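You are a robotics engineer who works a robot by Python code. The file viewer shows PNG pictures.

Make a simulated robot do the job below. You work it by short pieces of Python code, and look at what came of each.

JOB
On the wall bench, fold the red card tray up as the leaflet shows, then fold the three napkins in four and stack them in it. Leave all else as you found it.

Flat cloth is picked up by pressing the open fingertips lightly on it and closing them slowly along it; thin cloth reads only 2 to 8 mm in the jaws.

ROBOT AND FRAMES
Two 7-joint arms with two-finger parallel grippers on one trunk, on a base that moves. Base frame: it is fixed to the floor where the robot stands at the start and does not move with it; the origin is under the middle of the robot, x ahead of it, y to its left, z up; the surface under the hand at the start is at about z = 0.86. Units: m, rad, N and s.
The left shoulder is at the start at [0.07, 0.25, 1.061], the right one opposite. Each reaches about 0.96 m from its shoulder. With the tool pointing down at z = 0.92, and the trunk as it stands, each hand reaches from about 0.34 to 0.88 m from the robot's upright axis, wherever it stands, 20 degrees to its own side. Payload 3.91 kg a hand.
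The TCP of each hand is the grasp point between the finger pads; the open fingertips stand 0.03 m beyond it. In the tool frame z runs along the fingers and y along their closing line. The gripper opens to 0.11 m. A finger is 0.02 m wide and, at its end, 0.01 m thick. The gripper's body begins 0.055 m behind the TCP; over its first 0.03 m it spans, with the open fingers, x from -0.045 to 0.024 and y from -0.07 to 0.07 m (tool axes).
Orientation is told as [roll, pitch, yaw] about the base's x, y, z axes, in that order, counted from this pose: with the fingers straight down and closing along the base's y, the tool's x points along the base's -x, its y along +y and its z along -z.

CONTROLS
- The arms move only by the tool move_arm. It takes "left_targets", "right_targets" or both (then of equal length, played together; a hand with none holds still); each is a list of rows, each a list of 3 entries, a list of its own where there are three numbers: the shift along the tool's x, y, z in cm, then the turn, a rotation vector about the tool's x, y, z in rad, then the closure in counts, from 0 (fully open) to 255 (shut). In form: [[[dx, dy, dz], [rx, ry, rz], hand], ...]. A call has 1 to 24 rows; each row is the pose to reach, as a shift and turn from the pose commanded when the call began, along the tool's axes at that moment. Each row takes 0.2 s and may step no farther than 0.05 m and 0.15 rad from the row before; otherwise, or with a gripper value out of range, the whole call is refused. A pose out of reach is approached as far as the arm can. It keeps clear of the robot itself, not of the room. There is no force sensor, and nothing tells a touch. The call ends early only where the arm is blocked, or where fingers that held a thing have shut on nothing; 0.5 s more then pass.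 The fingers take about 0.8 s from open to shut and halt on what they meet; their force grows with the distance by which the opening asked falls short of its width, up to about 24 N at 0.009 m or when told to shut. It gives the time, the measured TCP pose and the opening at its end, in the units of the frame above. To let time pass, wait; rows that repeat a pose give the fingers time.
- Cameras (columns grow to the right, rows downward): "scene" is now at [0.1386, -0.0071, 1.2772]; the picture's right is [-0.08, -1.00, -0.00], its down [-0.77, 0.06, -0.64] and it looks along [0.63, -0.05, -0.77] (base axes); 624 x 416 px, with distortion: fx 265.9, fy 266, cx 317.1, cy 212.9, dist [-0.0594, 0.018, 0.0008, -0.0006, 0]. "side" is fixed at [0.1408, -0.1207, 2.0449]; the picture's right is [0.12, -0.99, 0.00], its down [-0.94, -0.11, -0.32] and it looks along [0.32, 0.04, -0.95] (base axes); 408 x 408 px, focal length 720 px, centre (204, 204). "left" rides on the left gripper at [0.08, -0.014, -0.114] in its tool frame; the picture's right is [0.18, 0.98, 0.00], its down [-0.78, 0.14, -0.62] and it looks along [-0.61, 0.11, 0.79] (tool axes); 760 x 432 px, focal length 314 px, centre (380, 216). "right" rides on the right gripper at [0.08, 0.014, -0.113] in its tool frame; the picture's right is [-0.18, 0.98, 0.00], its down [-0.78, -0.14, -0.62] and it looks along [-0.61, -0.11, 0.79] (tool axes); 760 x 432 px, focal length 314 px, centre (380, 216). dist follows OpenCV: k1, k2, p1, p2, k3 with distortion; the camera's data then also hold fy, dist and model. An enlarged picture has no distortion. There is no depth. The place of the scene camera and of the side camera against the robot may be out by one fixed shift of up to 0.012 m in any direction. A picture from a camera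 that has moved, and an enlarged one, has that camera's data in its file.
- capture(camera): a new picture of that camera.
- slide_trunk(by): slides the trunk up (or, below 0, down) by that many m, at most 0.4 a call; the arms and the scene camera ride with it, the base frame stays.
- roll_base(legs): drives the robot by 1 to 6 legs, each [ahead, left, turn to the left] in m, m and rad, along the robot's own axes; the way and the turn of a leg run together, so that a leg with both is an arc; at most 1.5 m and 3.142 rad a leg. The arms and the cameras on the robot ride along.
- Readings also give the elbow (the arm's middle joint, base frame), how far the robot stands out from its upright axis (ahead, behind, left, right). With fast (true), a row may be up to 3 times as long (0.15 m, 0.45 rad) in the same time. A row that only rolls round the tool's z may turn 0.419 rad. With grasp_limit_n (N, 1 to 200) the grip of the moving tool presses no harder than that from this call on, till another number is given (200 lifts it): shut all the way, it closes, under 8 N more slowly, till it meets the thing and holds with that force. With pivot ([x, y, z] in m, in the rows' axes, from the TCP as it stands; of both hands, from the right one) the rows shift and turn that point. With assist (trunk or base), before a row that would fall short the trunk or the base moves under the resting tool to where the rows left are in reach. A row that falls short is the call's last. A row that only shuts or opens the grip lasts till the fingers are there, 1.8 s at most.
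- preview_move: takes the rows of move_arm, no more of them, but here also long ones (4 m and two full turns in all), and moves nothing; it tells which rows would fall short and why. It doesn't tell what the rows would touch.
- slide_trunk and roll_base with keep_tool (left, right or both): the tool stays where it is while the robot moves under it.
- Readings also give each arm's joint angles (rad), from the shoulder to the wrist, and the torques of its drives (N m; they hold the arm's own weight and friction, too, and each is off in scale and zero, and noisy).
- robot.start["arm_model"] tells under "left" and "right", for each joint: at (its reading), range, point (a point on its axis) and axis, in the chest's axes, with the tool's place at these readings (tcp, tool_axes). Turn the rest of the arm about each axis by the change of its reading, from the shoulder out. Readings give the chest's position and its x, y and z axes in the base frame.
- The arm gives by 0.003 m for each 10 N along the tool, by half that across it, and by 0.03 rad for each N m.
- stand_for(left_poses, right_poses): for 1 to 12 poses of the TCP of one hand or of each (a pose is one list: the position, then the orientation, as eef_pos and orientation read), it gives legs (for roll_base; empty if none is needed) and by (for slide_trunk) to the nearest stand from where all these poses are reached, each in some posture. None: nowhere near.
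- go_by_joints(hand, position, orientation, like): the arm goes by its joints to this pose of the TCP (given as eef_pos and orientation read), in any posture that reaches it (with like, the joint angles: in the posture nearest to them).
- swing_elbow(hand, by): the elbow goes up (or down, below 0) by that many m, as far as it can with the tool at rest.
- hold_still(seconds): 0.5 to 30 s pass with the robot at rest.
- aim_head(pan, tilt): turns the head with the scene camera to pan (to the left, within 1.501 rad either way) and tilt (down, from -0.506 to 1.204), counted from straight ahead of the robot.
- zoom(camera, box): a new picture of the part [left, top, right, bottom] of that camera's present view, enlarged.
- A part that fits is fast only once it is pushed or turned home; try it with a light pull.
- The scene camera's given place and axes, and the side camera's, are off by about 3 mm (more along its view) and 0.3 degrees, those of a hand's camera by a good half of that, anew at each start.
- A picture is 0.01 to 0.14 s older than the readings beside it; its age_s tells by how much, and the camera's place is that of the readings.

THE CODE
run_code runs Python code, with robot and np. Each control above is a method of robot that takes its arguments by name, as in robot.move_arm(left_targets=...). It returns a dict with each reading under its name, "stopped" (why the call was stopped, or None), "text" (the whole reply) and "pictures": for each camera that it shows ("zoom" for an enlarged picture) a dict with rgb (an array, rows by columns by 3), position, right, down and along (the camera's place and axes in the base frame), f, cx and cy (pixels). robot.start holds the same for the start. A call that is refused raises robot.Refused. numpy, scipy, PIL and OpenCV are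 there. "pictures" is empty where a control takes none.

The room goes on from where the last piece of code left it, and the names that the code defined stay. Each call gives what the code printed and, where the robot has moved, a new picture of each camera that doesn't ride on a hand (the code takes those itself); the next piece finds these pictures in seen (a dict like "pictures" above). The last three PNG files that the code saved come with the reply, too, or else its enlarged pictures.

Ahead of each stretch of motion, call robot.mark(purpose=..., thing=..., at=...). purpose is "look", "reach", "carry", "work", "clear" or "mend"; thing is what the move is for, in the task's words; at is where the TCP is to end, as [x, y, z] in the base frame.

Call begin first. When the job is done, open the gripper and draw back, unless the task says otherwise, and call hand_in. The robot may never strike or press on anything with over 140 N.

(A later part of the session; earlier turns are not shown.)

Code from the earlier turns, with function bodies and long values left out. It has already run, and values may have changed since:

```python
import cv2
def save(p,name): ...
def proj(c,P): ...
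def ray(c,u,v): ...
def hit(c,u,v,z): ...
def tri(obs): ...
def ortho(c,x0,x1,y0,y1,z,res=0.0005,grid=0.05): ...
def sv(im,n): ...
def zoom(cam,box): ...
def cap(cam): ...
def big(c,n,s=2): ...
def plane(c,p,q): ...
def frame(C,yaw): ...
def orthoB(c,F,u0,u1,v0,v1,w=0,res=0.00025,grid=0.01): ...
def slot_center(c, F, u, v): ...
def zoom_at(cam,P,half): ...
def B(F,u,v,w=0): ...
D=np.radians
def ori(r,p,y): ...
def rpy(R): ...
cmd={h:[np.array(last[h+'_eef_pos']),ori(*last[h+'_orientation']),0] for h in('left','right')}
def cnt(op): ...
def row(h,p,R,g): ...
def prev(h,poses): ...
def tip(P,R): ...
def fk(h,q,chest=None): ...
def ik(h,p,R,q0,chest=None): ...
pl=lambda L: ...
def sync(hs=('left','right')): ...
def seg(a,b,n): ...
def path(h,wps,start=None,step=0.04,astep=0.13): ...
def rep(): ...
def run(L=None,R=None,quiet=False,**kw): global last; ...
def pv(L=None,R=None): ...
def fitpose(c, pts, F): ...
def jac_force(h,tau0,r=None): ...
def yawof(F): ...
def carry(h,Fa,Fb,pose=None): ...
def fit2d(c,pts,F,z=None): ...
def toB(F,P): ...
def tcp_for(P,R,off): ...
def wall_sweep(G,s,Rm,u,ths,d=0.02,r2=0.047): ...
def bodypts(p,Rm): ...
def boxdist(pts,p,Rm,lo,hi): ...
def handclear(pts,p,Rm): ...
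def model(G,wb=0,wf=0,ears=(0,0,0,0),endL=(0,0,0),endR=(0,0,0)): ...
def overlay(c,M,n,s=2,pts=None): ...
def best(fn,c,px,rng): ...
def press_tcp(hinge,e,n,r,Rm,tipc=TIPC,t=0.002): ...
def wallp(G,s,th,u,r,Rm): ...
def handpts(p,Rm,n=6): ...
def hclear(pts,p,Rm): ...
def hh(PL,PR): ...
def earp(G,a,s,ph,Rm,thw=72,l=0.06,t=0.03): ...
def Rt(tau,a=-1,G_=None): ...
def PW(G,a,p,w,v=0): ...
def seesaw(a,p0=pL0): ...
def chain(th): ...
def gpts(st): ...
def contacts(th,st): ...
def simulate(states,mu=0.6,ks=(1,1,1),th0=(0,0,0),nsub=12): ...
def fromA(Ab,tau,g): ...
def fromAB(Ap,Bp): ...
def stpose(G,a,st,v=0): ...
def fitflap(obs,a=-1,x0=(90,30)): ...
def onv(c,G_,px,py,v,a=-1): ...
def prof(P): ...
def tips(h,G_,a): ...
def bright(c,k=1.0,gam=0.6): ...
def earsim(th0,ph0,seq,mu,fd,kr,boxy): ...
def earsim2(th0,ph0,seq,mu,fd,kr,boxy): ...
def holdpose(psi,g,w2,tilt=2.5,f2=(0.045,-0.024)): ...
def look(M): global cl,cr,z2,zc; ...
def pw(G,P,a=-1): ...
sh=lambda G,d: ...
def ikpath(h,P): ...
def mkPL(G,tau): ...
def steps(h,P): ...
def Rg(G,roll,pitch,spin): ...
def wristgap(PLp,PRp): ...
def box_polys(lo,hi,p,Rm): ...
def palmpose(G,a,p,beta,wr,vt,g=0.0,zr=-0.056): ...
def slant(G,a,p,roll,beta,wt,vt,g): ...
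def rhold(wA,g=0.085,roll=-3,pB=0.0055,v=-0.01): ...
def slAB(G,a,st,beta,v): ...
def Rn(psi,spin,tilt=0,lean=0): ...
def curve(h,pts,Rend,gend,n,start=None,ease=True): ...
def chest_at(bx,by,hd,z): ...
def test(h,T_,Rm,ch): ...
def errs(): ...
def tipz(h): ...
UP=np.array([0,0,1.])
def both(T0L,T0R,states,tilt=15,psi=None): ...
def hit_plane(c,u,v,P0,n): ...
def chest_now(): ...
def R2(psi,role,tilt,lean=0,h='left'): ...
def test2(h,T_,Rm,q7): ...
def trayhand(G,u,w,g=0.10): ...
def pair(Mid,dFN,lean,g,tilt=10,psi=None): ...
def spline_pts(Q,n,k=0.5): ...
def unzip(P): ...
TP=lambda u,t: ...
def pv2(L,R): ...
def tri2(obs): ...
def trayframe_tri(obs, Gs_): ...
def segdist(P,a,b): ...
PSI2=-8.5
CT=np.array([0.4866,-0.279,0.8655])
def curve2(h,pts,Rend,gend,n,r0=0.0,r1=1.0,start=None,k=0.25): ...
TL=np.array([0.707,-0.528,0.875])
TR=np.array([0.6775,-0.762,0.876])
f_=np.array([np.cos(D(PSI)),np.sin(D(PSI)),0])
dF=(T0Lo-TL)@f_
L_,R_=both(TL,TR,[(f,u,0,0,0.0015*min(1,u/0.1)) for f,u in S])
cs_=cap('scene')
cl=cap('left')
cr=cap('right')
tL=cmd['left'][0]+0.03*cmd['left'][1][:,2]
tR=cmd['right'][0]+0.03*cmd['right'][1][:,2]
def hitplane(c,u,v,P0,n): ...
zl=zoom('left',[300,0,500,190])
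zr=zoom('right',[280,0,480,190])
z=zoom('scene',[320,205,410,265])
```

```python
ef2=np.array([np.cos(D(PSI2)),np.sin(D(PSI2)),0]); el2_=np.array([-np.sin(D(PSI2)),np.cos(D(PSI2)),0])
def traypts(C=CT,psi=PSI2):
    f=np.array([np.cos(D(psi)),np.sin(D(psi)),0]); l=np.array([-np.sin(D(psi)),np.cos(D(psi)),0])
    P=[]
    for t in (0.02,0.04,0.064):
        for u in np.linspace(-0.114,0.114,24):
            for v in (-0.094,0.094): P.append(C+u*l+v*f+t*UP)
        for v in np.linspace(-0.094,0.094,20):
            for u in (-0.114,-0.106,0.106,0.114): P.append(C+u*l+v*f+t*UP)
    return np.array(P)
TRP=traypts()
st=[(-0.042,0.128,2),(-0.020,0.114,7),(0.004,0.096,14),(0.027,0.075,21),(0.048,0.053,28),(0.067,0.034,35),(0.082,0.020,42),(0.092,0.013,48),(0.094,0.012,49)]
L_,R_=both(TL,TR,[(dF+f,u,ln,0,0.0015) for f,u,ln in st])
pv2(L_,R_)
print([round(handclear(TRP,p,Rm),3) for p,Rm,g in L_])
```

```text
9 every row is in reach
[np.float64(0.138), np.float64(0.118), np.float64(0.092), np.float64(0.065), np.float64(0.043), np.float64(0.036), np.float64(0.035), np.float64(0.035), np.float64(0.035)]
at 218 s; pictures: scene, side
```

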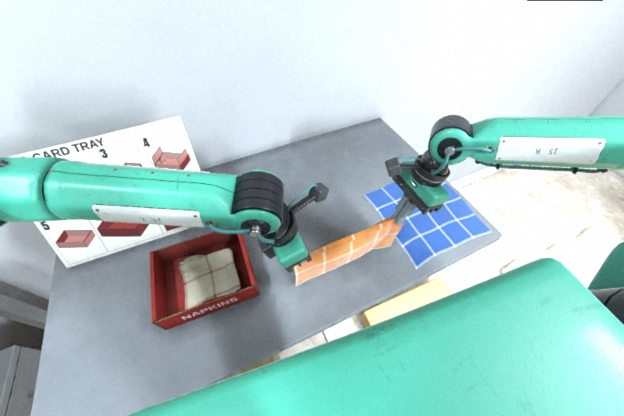

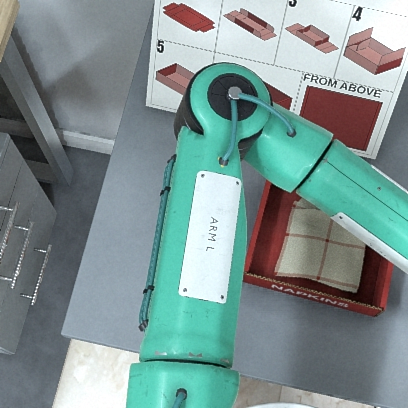

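```python
robot.mark(purpose='work',thing='orange napkin (first fold)',at=[float(v) for v in L_[-1][0]])
run(L=L_,R=R_)
cs_=cap('scene'); cl=cap('left'); cr=cap('right')
z=zoom('scene',[260,150,420,290]); big(z,'a.png',2)
sv(np.vstack([cl['rgb'],cr['rgb']]),'c.png')
```

```text
["left joints allow a turn about the tool's z of: [2.269, -3.84]", "right joints allow a turn about the tool's z of: [4.363, -1.745]"]
left [ 0.5163 -0.4967  0.896 ] err mm [ 0.2  0.2 -0. ] rpy [49.9  9.9 95. ] aerr 0.17 open 0.0023
    q [ 1.18  0.06 -1.63  0.86 -0.99  1.58 -0.65] tau [24.9 -0.8  6.7  0.7  0.8  0.2 -0.2]
right [ 0.4834 -0.7494  0.8986] err mm [-1.1 -0.1  0.1] rpy [ -50.     9.6 -107.9] aerr 0.16 open 0.0018
    q [ 1.4   0.52 -2.11  0.92 -0.83  1.75 -1.29] tau [34.   1.2  5.1 -2.2  0.3  0.5  0. ]
t 220.5 stopped None chest [-0.0124, -0.328, 1.2945]
at 221 s; pictures: scene, side, a.png, c.png
```

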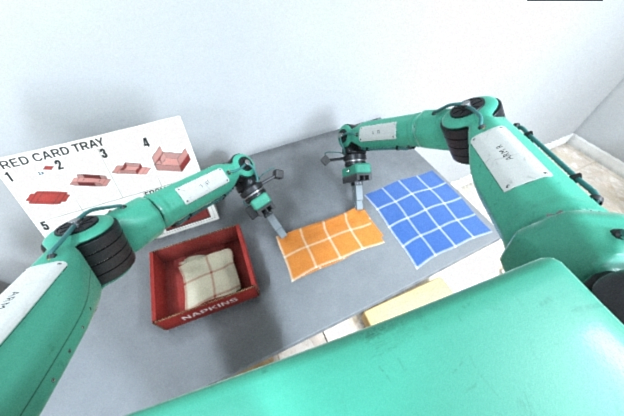

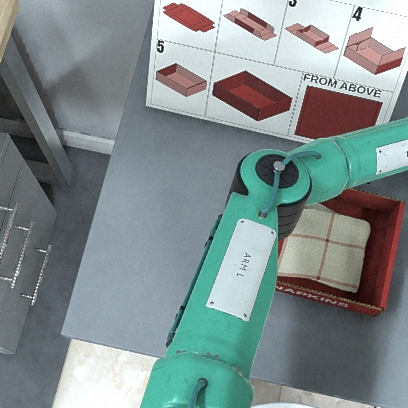

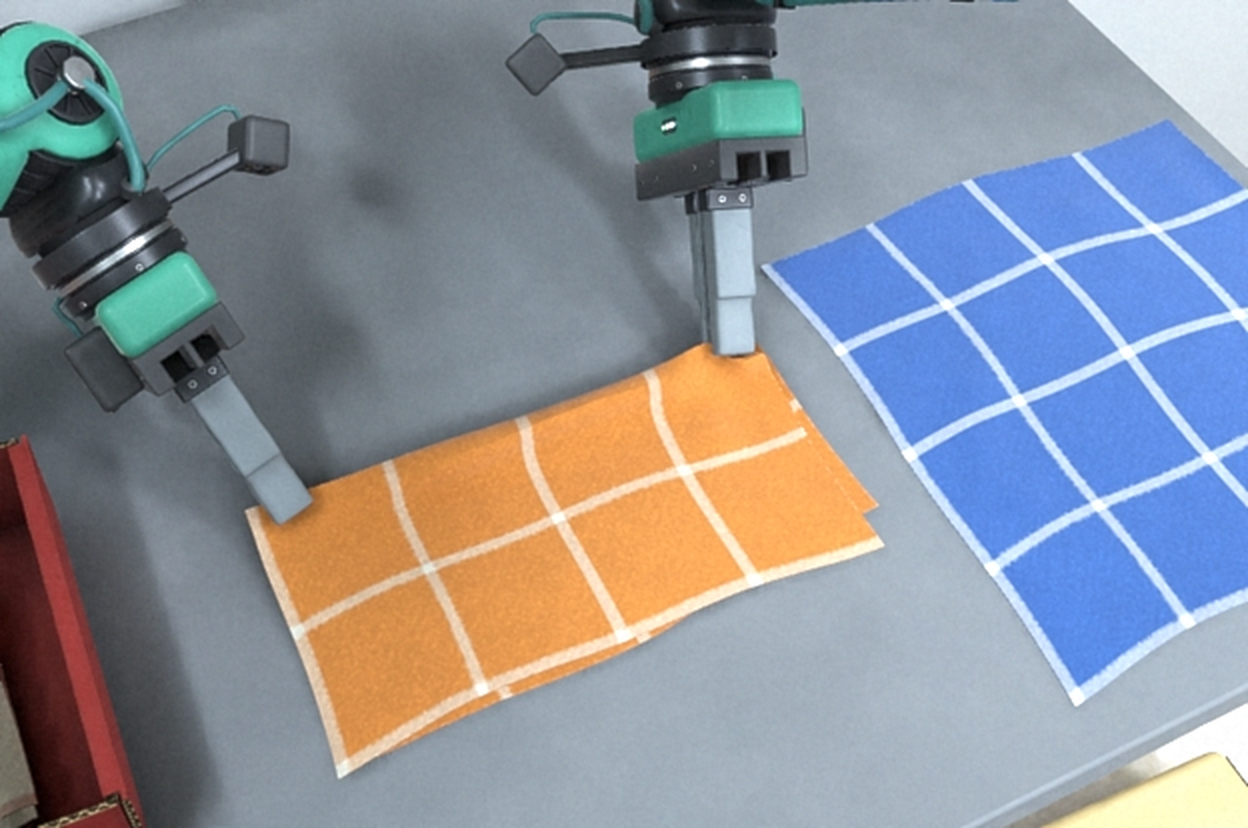

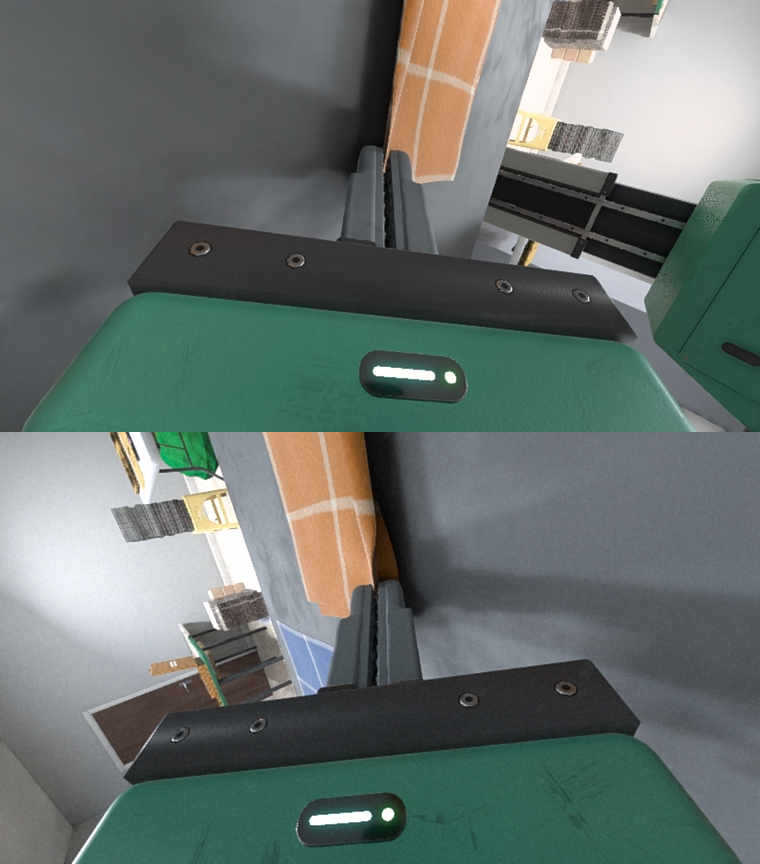

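```python
zr=zoom('right',[260,0,480,200]); 
z=zoom('scene',[335,195,395,255])
sv(zr['rgb'],'a.png'); big(z,'b.png',2)
z2=zoom('scene',[260,150,420,290])
for n,(u,v) in dict(topNR=(884,545),botNR=(878,506),NL=(339,776),creaseL=(248,511),creaseR=(765,352),botq=(795,404),topq=(803,432),midtop=(625,640),midbot=(645,640)).items():
    print(n,hit(z2,u/2,v/2,0.863).round(4))
```

```text
topNR [ 0.3388 -0.7417  0.863 ]
botNR [ 0.3574 -0.7534  0.863 ]
NL [ 0.3698 -0.4632  0.863 ]
creaseL [ 0.5127 -0.4879  0.863 ]
creaseR [ 0.4623 -0.7637  0.863 ]
botq [ 0.4273 -0.7565  0.863 ]
topq [ 0.4113 -0.7492  0.863 ]
midtop [ 0.3605 -0.6066  0.863 ]
midbot [ 0.3558 -0.6145  0.863 ]
at 221 s; pictures: a.png, b.png
```

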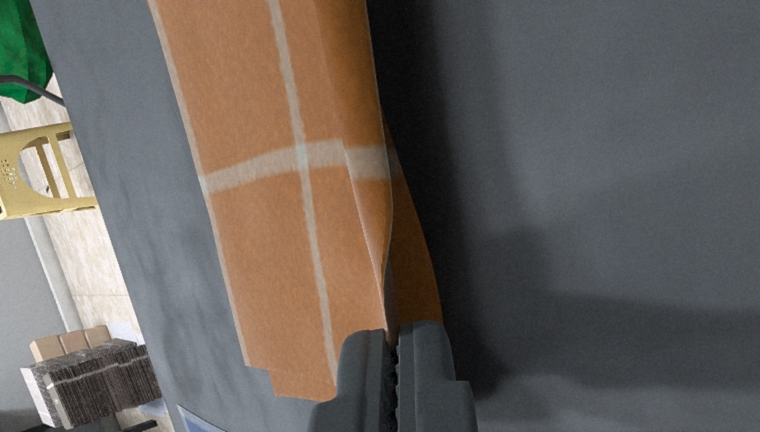

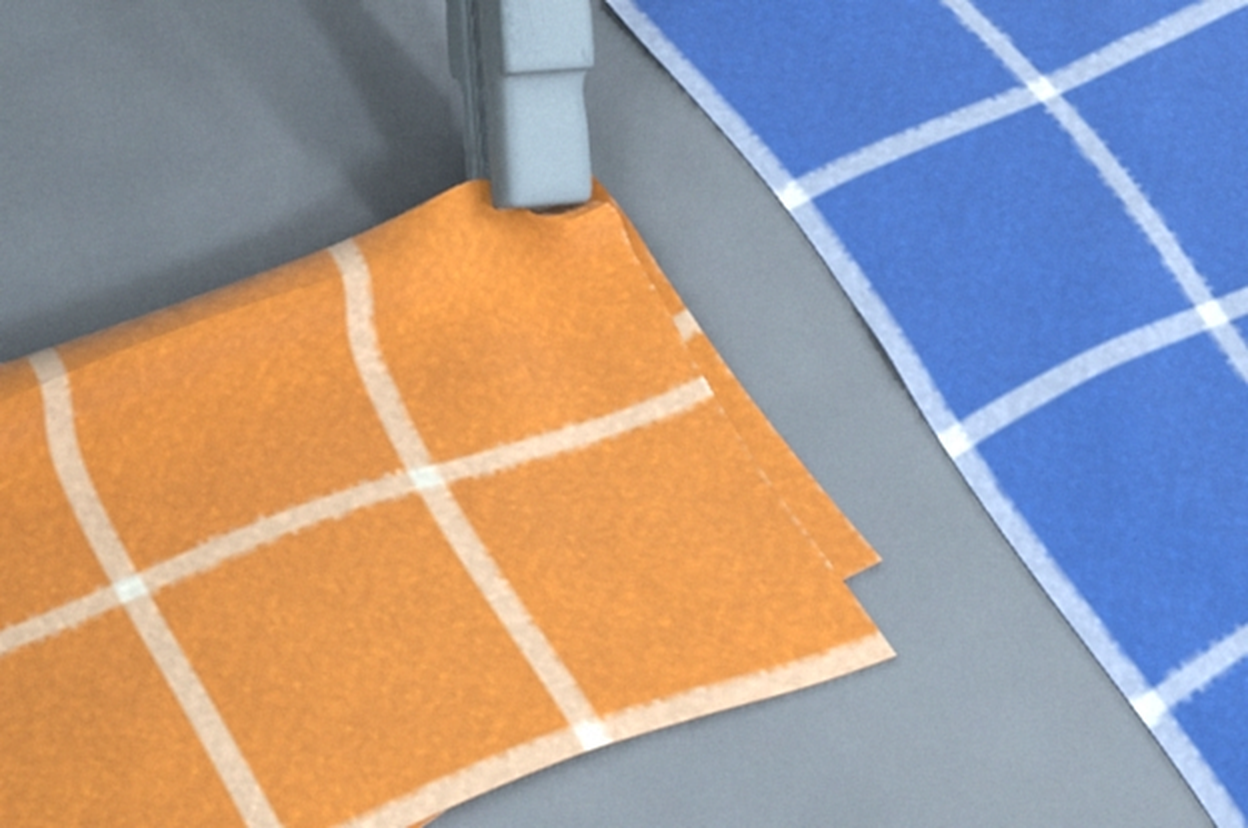

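```python
_,R_=both(TL,TR,[(dF+0.101,0.0145,49,0,0.0015),(dF+0.109,0.0145,49,0,0.001)])
robot.mark(purpose='work',thing='orange napkin (first fold)',at=[float(v) for v in R_[-1][0]])
run(R=R_)
zr=zoom('right',[260,0,480,200]); sv(zr['rgb'],'c.png')
z2=zoom('scene',[260,150,420,290]); big(z2,'a.png',2)
```

```text
["right joints allow a turn about the tool's z of: [4.363, -1.745]"]
left [ 0.5166 -0.4969  0.8959] err mm [ 0.5  0.  -0.1] rpy [49.9 10.  95. ] aerr 0.27 open 0.0023
    q [ 1.18  0.06 -1.63  0.86 -0.99  1.58 -0.65] tau [25.5  0.1  6.9  2.   0.8  0.3 -0. ]
right [ 0.4988 -0.7511  0.9005] err mm [-0.7 -0.6 -0.5] rpy [ -50.     9.6 -108. ] aerr 0.17 open 0.0018
    q [ 1.38  0.48 -2.1   0.83 -0.83  1.79 -1.32] tau [36.   2.5  4.6 -1.8  0.1  0.4  0. ]
t 221.3 stopped None chest [-0.012, -0.3278, 1.2945]
at 221 s; pictures: scene, side, c.png, a.png
```

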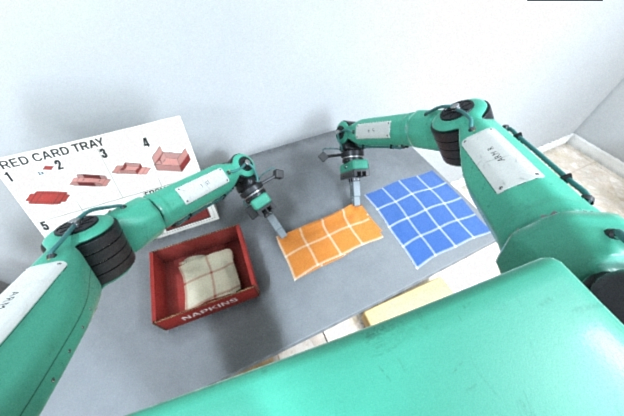

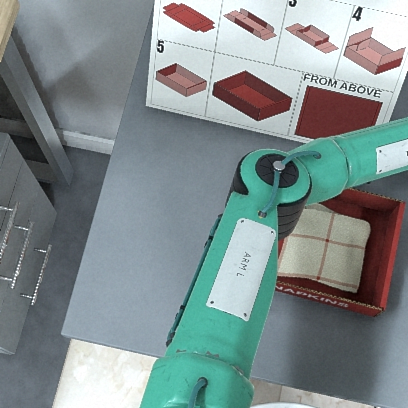

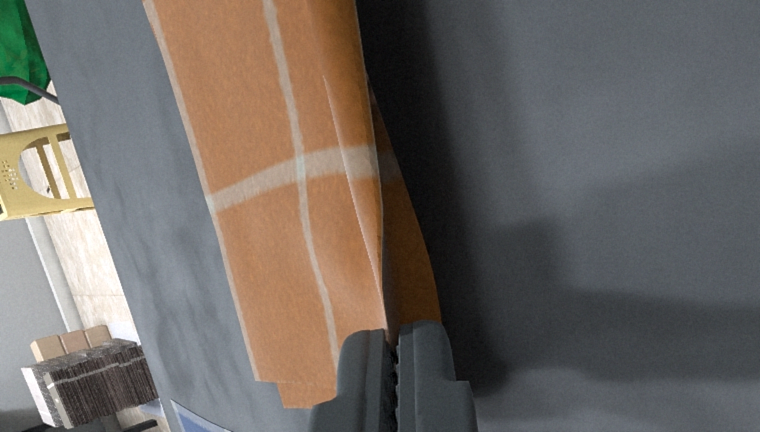

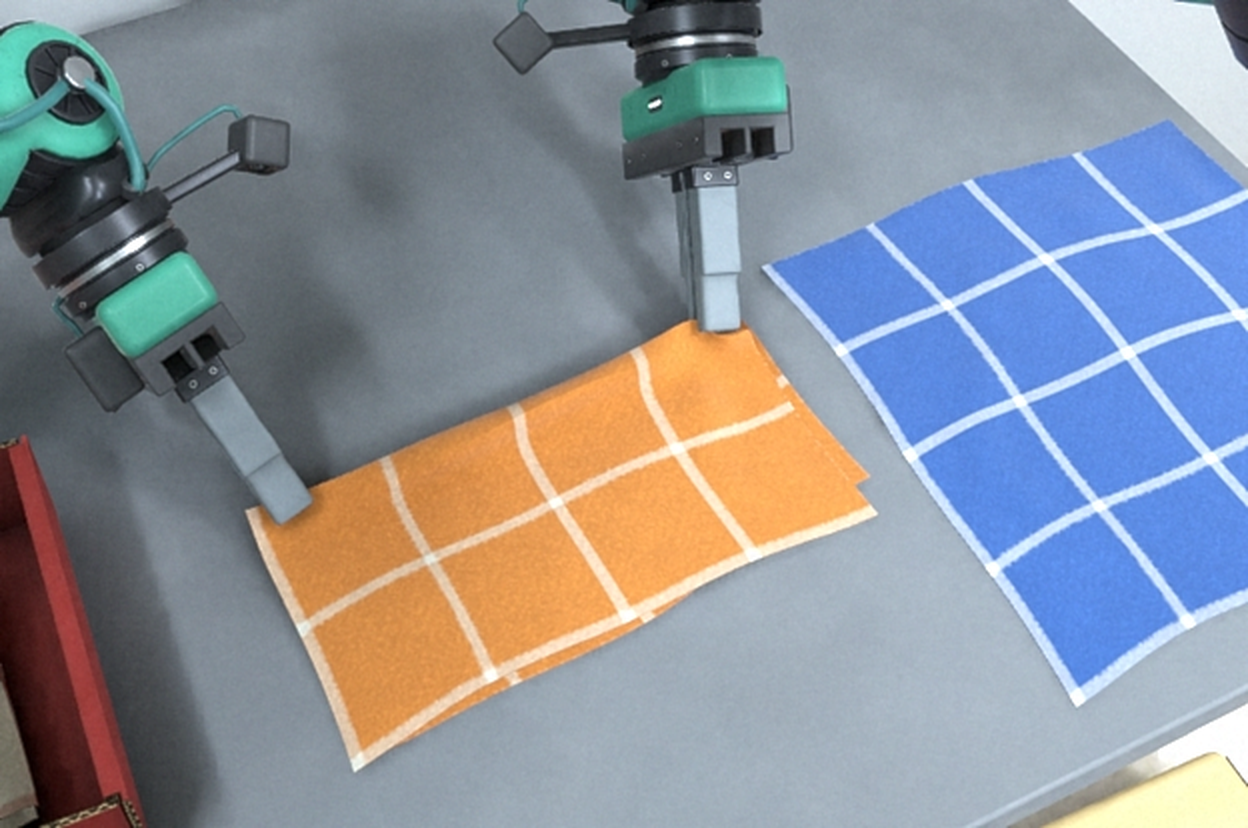

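```python
rel=[(0.095,0.016,49,0.012),(0.099,0.022,49,0.018),(0.113,0.035,47,0.02),(0.125,0.052,41,0.03),(0.127,0.075,34,0.045)]
L_,_=both(TL,TR,[(dF+f,u,ln,g,0.0015) for f,u,ln,g in rel])
_,R_=both(TL,TR,[(dF+f+0.015,u+0.0015,ln,g,0.001) for f,u,ln,g in rel])
print([round(handclear(TRP,p,Rm),3) for p,Rm,g in L_])
robot.mark(purpose='clear',thing='orange napkin',at=[float(v) for v in L_[-1][0]])
run(L=L_,R=R_)
z2=zoom('scene',[260,150,420,290]); big(z2,'a.png',2)
sv(ortho(z2,0.30,0.56,-0.82,-0.42,0.863,res=0.0004),'b.png')
cl=cap('left'); cr=cap('right'); sv(np.vstack([cl['rgb'],cr['rgb']]),'c.png')
```

```text
[np.float64(0.036), np.float64(0.038), np.float64(0.044), np.float64(0.058), np.float64(0.076)]
["left joints allow a turn about the tool's z of: [2.443, -4.014]", "right joints allow a turn about the tool's z of: [4.363, -1.745]"]
left [ 0.5446 -0.5007  0.9635] err mm [ 1.3 -0.7 -0.5] rpy [35.1 12.2 92.1] aerr 0.23 open 0.0453
    q [ 1.32  0.15 -1.64  1.09 -1.1   1.45 -0.54] tau [26.1  0.2  7.6  0.2  0.8 -0.2 -0.1]
right [ 0.5267 -0.754   0.9674] err mm [ 0.1 -0.4 -0.6] rpy [ -35.1   12.3 -105. ] aerr 0.21 open 0.0451
    q [ 1.57  0.6  -2.09  1.08 -0.88  1.6  -1.26] tau [34.6  0.5  6.4 -1.2  0.6  0.4  0. ]
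t 222.9 stopped None chest [-0.0115, -0.3282, 1.294]
at 223 s; pictures: scene, side, a.png, b.png, c.png
```

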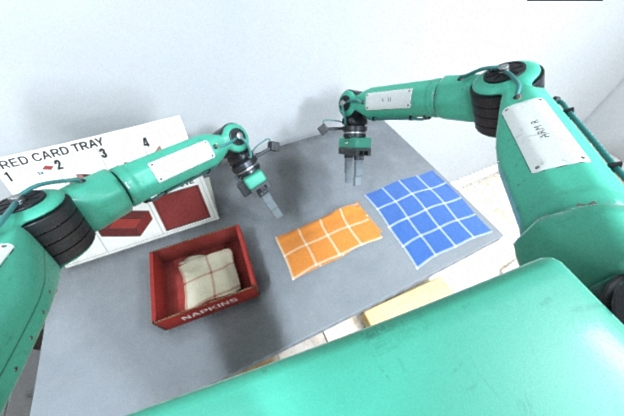

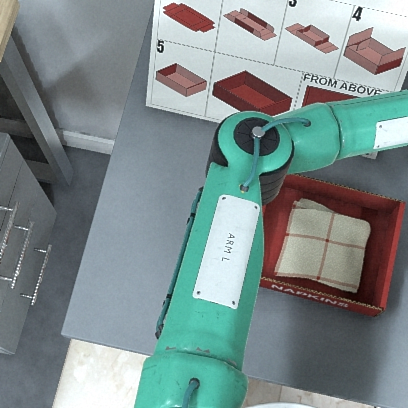

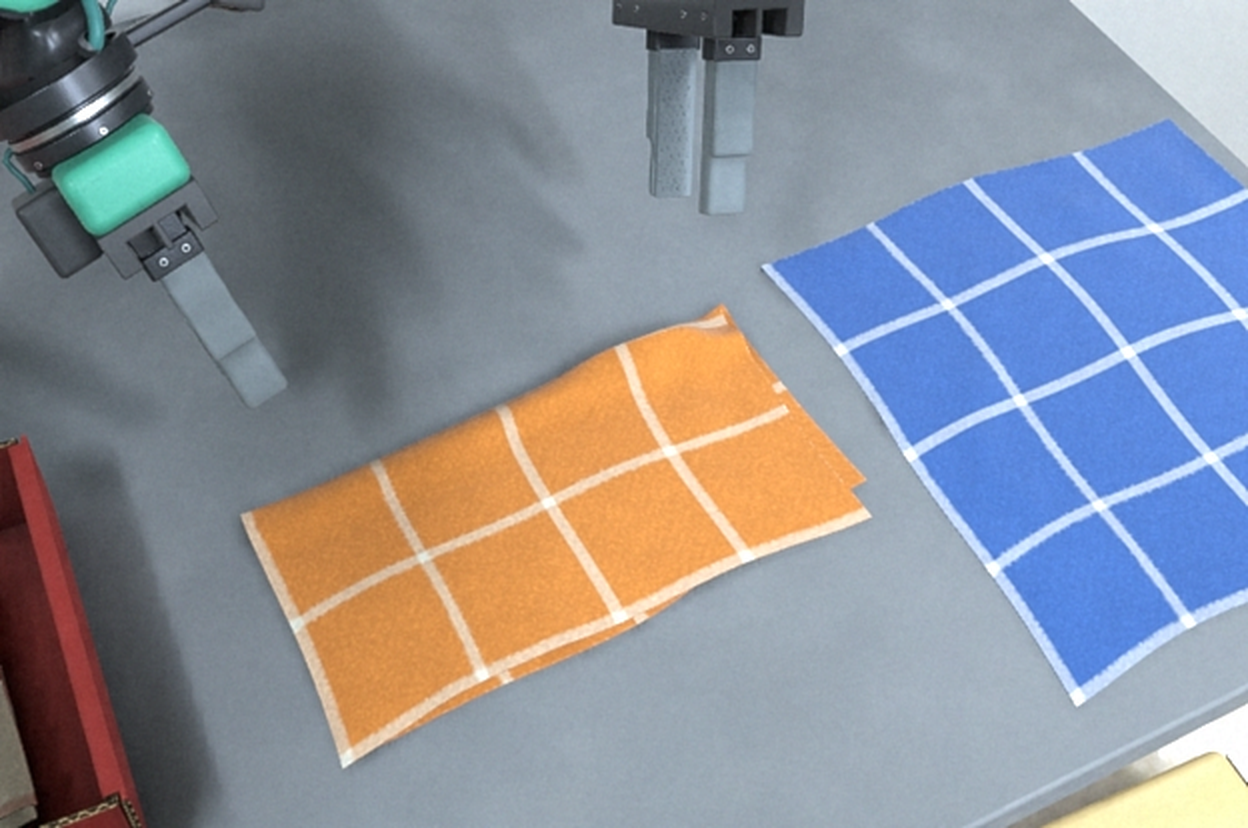

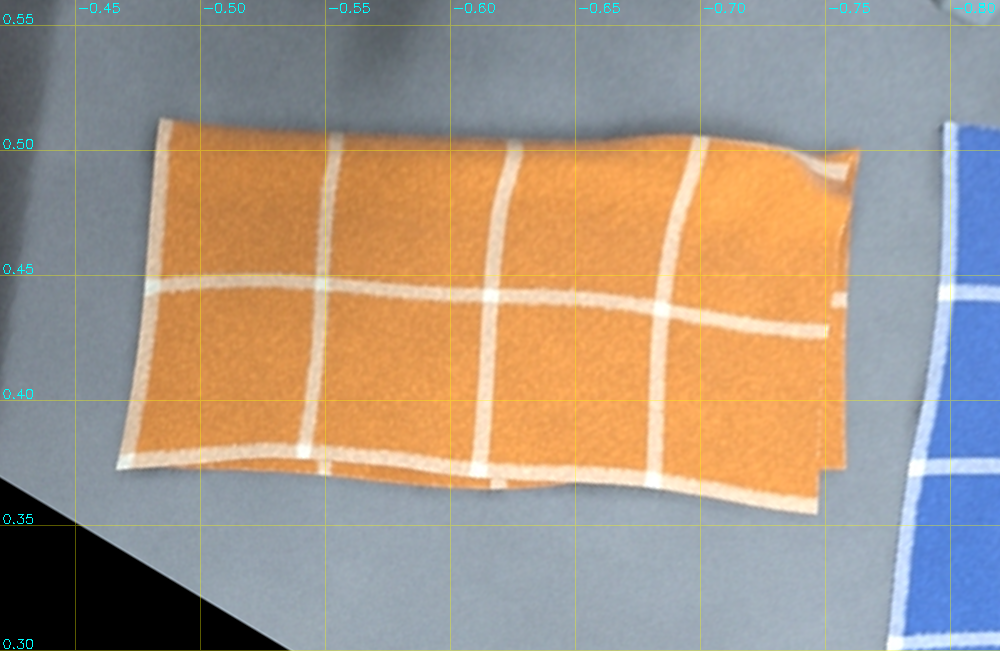

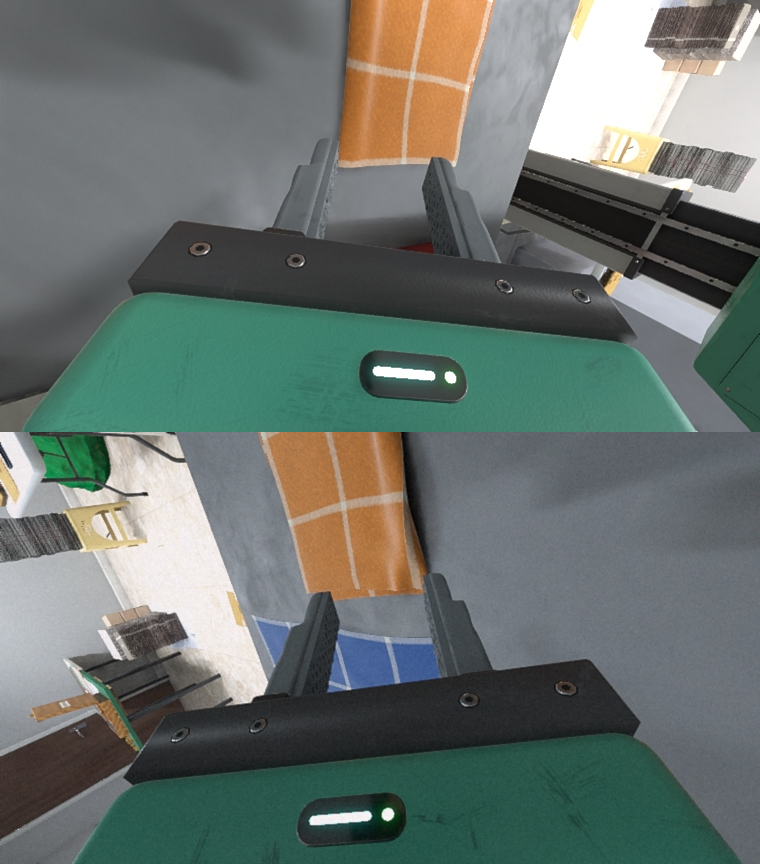

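```python
PSo=-3.0
RFo=R2(PSo,'far',10); RNo=R2(PSo,'near',10)
TFo=np.array([0.482,-0.617,0.8635]); TNo=np.array([0.3745,-0.6125,0.863])
n=16
L_=curve('left',[np.array([0.545,-0.55,0.972]),np.array([0.52,-0.602,0.955]),tip(TFo+0.03*UP,RFo)],RFo,cnt(0.07),n)
R_=curve('right',[np.array([0.43,-0.735,0.972]),np.array([0.37,-0.665,0.958]),tip(TNo+0.03*UP,RNo)],RNo,cnt(0.07),n)
print(steps('left',L_),steps('right',R_)); print(hh(L_,R_)); pv2(L_,R_)
print(ikpath('left',L_)[[0,5,10,-1]].round(2)); print(ikpath('right',R_)[[0,5,10,-1]].round(2))
print(min(handclear(TRP,p,Rm) for p,Rm,g in L_))
```

```text
(np.float64(0.013), 0.102) (np.float64(0.021), 0.117)
[0.073 0.056 0.052 0.076 0.07  0.08  0.067 0.058 0.046 0.027 0.006 0.027
 0.039 0.046 0.049 0.048]
16 every row is in reach
[[ 1.34  0.14 -1.65  1.09 -1.11  1.42 -0.43]
 [ 1.41  0.05 -1.73  1.09 -1.16  1.29  0.14]
 [ 1.46 -0.1  -1.86  1.05 -1.23  1.21  0.75]
 [ 1.47 -0.22 -1.99  1.02 -1.26  1.22  1.33]]
[[ 1.59  0.63 -2.1   1.16 -0.94  1.57 -1.33]
 [ 1.7   0.82 -2.14  1.66 -1.27  1.37 -1.53]
 [ 1.72  0.87 -2.18  2.09 -1.68  1.19 -1.58]
 [ 1.63  0.79 -2.23  2.21 -2.14  1.03 -1.69]]
0.07938923301047583
at 223 s; pictures: scene, side
```

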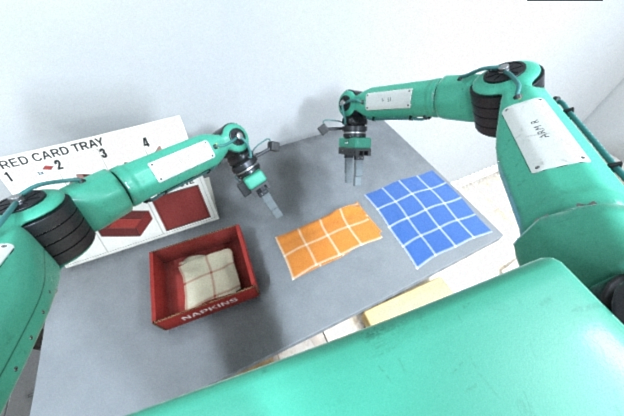

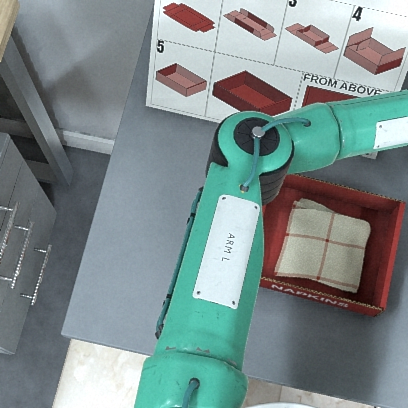

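```python
n=16
L_=curve2('left',[np.array([0.55,-0.545,0.972]),np.array([0.528,-0.598,0.955]),tip(TFo+0.03*UP,RFo)],RFo,cnt(0.07),n,r0=0,r1=0.85)
R_=curve2('right',[np.array([0.43,-0.745,0.972]),np.array([0.362,-0.675,0.958]),tip(TNo+0.03*UP,RNo)],RNo,cnt(0.07),n,r0=0,r1=0.85)
print(steps('left',L_),steps('right',R_)); print(hh(L_,R_)); print(hh(R_,L_))
```

```text
(np.float64(0.013), 0.12) (np.float64(0.022), 0.138)
[0.073 0.056 0.064 0.084 0.086 0.091 0.08  0.073 0.055 0.031 0.047 0.062
 0.069 0.066 0.057 0.048]
[0.073 0.056 0.064 0.084 0.086 0.091 0.08  0.073 0.055 0.032 0.047 0.062
 0.069 0.066 0.057 0.048]
at 223 s; pictures: none, as the robot has not moved
```

```python
robot.mark(purpose='reach',thing='orange napkin (second fold)',at=[float(v) for v in tip(TFo,RFo)])
run(L=L_,R=R_)
cl=cap('left'); cr=cap('right')
def marks(c,T,Rm,g,z=0.864):
    im=np.array(c['rgb']).copy()
    for sy in (1,-1):
        P=np.array([T+Rm@np.array([sx*0.01,sy*(g/2+t),0]) for sx,t in((1,0),(1,0.01),(-1,0.01),(-1,0))]); P[:,2]=z
        cv2.polylines(im,[np.round(proj(c,P)).astype(np.int32)],True,(0,255,0),1,cv2.LINE_AA)
    P=np.array([T+Rm@np.array([sx*0.01,0,0]) for sx in(1,-1)]); P[:,2]=z
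    cv2.polylines(im,[np.round(proj(c,P)).astype(np.int32)],False,(0,0,255),1,cv2.LINE_AA)
    return im
sv(cv2.resize(np.vstack([marks(cl,TFo,RFo,0.07),marks(cr,TNo,RNo,0.07)]),None,fx=1.5,fy=1.5,interpolation=cv2.INTER_CUBIC),'c.png')
sv(np.hstack([ortho(cl,0.33,0.54,-0.70,-0.53,0.864,res=0.0003,grid=0.02),ortho(cr,0.33,0.54,-0.70,-0.53,0.864,res=0.0003,grid=0.02)]),'b.png')
```

```text
["left joints allow a turn about the tool's z of: [4.363, -1.745]", "right joints allow a turn about the tool's z of: [5.061, -1.396]"]
left [ 0.4871 -0.6172  0.9234] err mm [-0.1  0.1  0.4] rpy [  0.   -9.9 176.9] aerr 0.11 open 0.0683
    q [ 1.48 -0.22 -2.    1.03 -1.25  1.21  1.33] tau [24.3  1.7  7.  -1.9  0.4 -0.2 -0.1]
right [ 0.3686 -0.6135  0.9218] err mm [-0.7 -1.3 -0.7] rpy [ 0.  -9.8 -2.8] aerr 0.28 open 0.0699
    q [ 1.58  0.81 -2.18  2.21 -2.15  1.06 -1.72] tau [22.7  0.3  6.   3.4 -0.2 -0.1 -0. ]
t 227.2 stopped None chest [-0.0135, -0.3287, 1.2953]
at 227 s; pictures: scene, side, c.png, b.png
```

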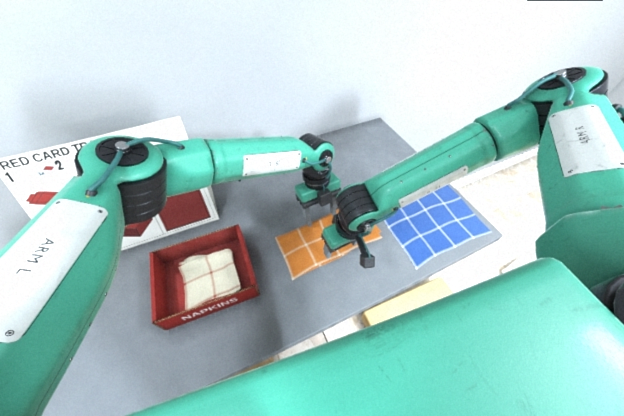

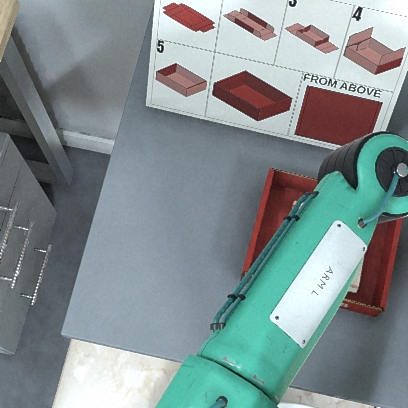

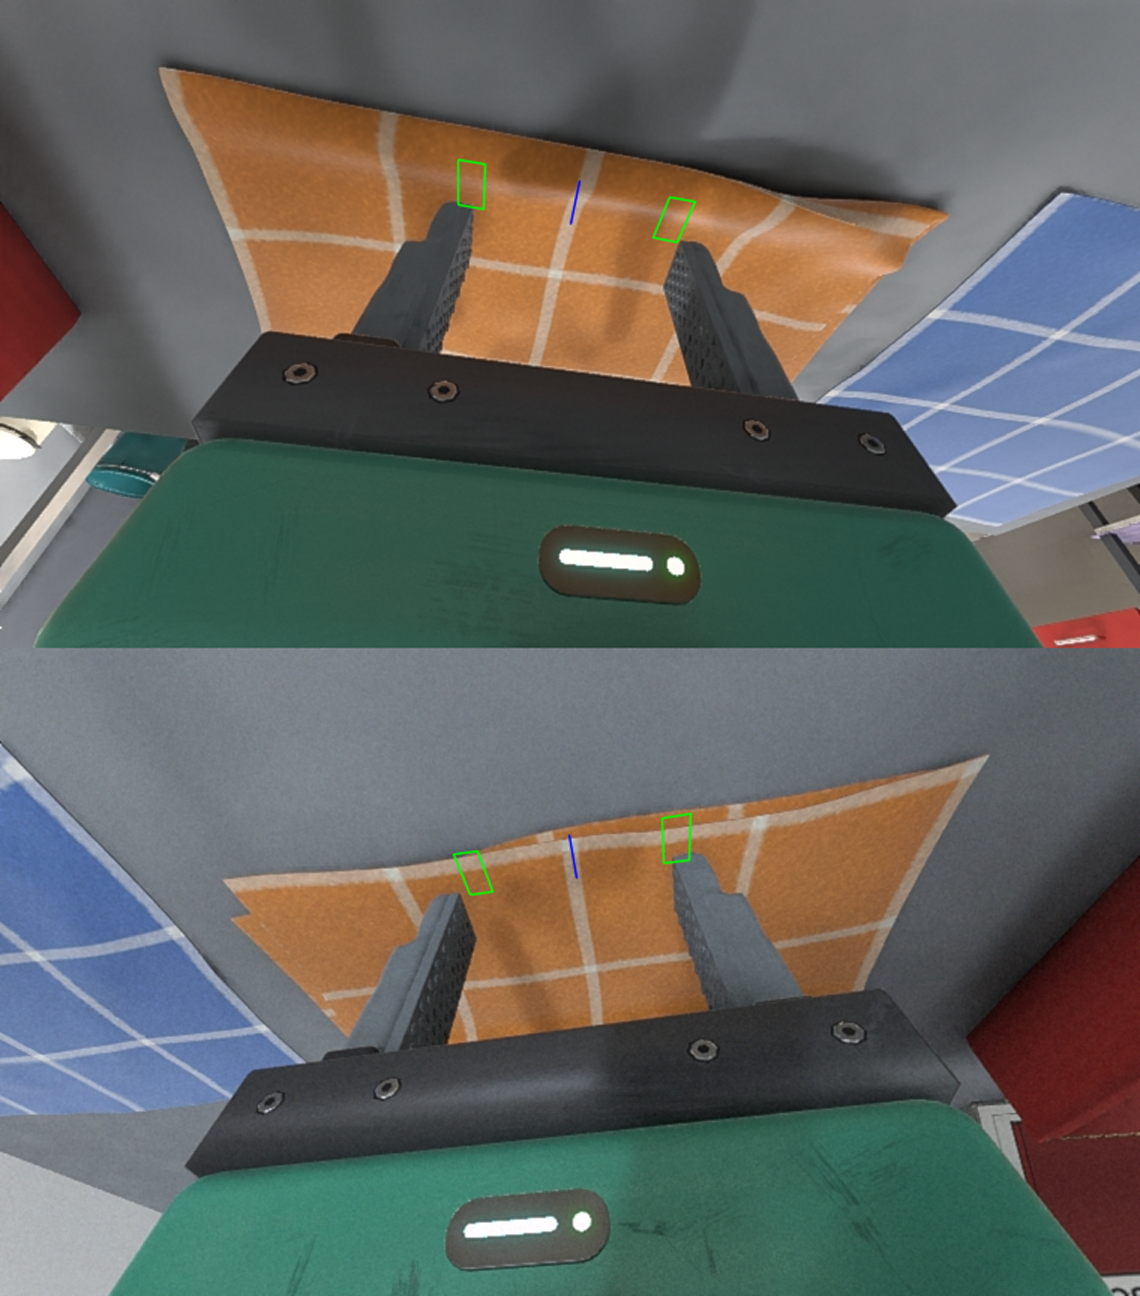

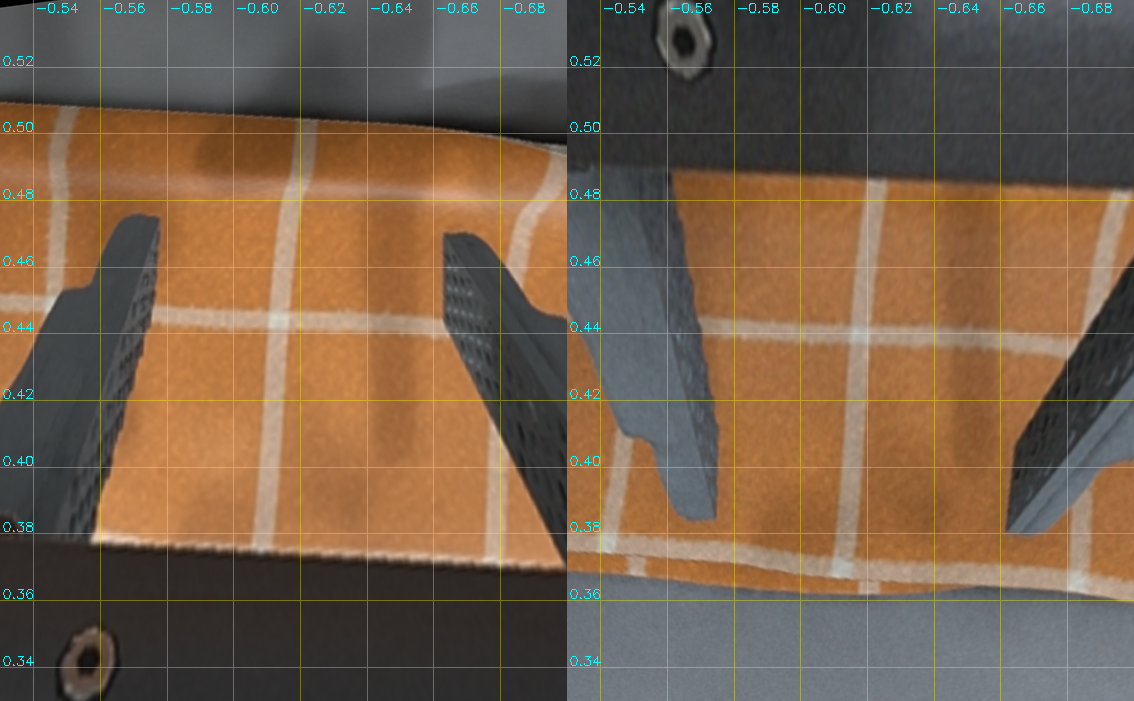

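```python
TFo=np.array([0.490,-0.620,0.8635]); TNo=np.array([0.3745,-0.6155,0.863])
L_=[(tip(TFo+h*UP-0.002*f_*(h>0.01),RFo),RFo,cnt(0.07)) for h in(0.017,0.006,0.0,0.0)]
R_=[(tip(TNo+h*UP,RNo),RNo,cnt(0.07)) for h in(0.017,0.006,0.0,0.0)]
robot.mark(purpose='reach',thing='orange napkin (second fold)',at=[float(v) for v in tip(TFo,RFo)])
run(L=L_[:3],R=R_[:3]); print(tipz('left'),tipz('right'),errs())
cl=cap('left'); cr=cap('right'); sv(np.vstack([cl['rgb'],cr['rgb']]),'c.png')
```

```text
["left joints allow a turn about the tool's z of: [4.189, -1.745]", "right joints allow a turn about the tool's z of: [5.76, -1.571]"]
left [ 0.495  -0.6202  0.8955] err mm [-0.2  0.1  2.5] rpy [  0.   -9.8 176.8] aerr 0.27 open 0.0683
    q [ 1.42 -0.25 -2.02  0.93 -1.26  1.2   1.28] tau [20.7 -1.5  5.7 -1.7  0.4 -0.2 -0. ]
right [ 0.3687 -0.6158  0.8952] err mm [-0.6 -0.6  2.7] rpy [ -0.1 -10.   -2.7] aerr 0.31 open 0.0699
    q [ 1.52  0.8  -2.19  2.17 -2.2   1.03 -1.71] tau [18.2  0.4  3.9  3.5  0.5 -0.2 -0. ]
t 228.2 stopped None chest [-0.015, -0.3278, 1.2958]
[0.8642, 0.8642] [0.8638, 0.864] {'left': [-0.2, 0.1, 2.5], 'right': [-0.6, -0.6, 2.7]}
at 228 s; pictures: scene, side, c.png
```

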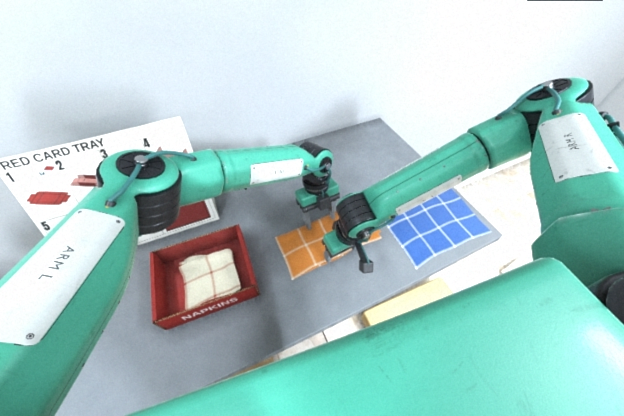

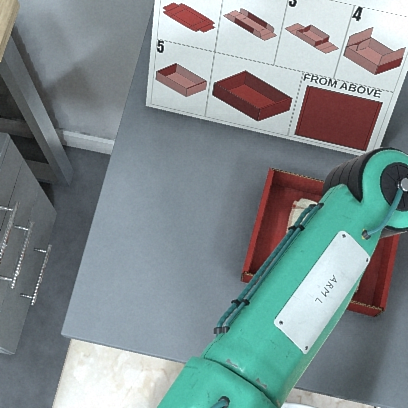

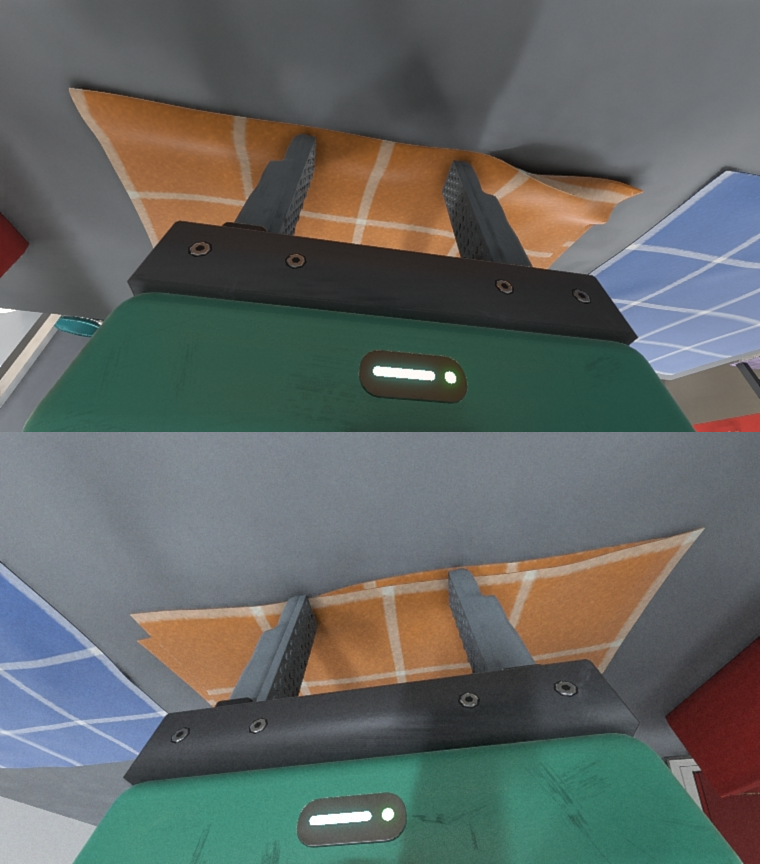

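```python
ops=np.linspace(0.07,0,10)[1:]
L_=[(tip(TFo,RFo),RFo,cnt(o)) for o in ops]; R_=[(tip(TNo,RNo),RNo,cnt(o)) for o in ops]
robot.mark(purpose='reach',thing='orange napkin (second fold)',at=[float(v) for v in tip(TFo,RFo)])
run(L=L_,R=R_); print(tipz('left'),tipz('right'),errs())
cl=cap('left'); cr=cap('right'); sv(np.vstack([cl['rgb'],cr['rgb']]),'c.png')
z2=zoom('scene',[260,170,400,290]); big(z2,'a.png',2)
```

```text
["left joints allow a turn about the tool's z of: [4.189, -1.745]", "right joints allow a turn about the tool's z of: [5.76, -1.571]"]
left [ 0.4944 -0.6212  0.8959] err mm [-0.8 -0.9  2.9] rpy [ -0.2 -10.1 176.9] aerr 0.29 open 0.0028
    q [ 1.42 -0.26 -2.01  0.92 -1.26  1.21  1.27] tau [21.4  0.2  5.4 -2.2 -0.  -0.5 -0.2]
right [ 0.3695 -0.6162  0.8954] err mm [ 0.2 -1.   2.9] rpy [  0.1 -10.1  -3.1] aerr 0.16 open 0.0039
    q [ 1.53  0.79 -2.2   2.16 -2.21  1.03 -1.7 ] tau [18.7 -0.1  4.1  3.7  0.2 -0.   0.1]
t 232.0 stopped None chest [-0.015, -0.3277, 1.2963]
[0.8646, 0.8646] [0.8641, 0.8641] {'left': [-0.8, -0.9, 2.9], 'right': [0.2, -1.0, 2.9]}
at 232 s; pictures: scene, side, c.png, a.png
```

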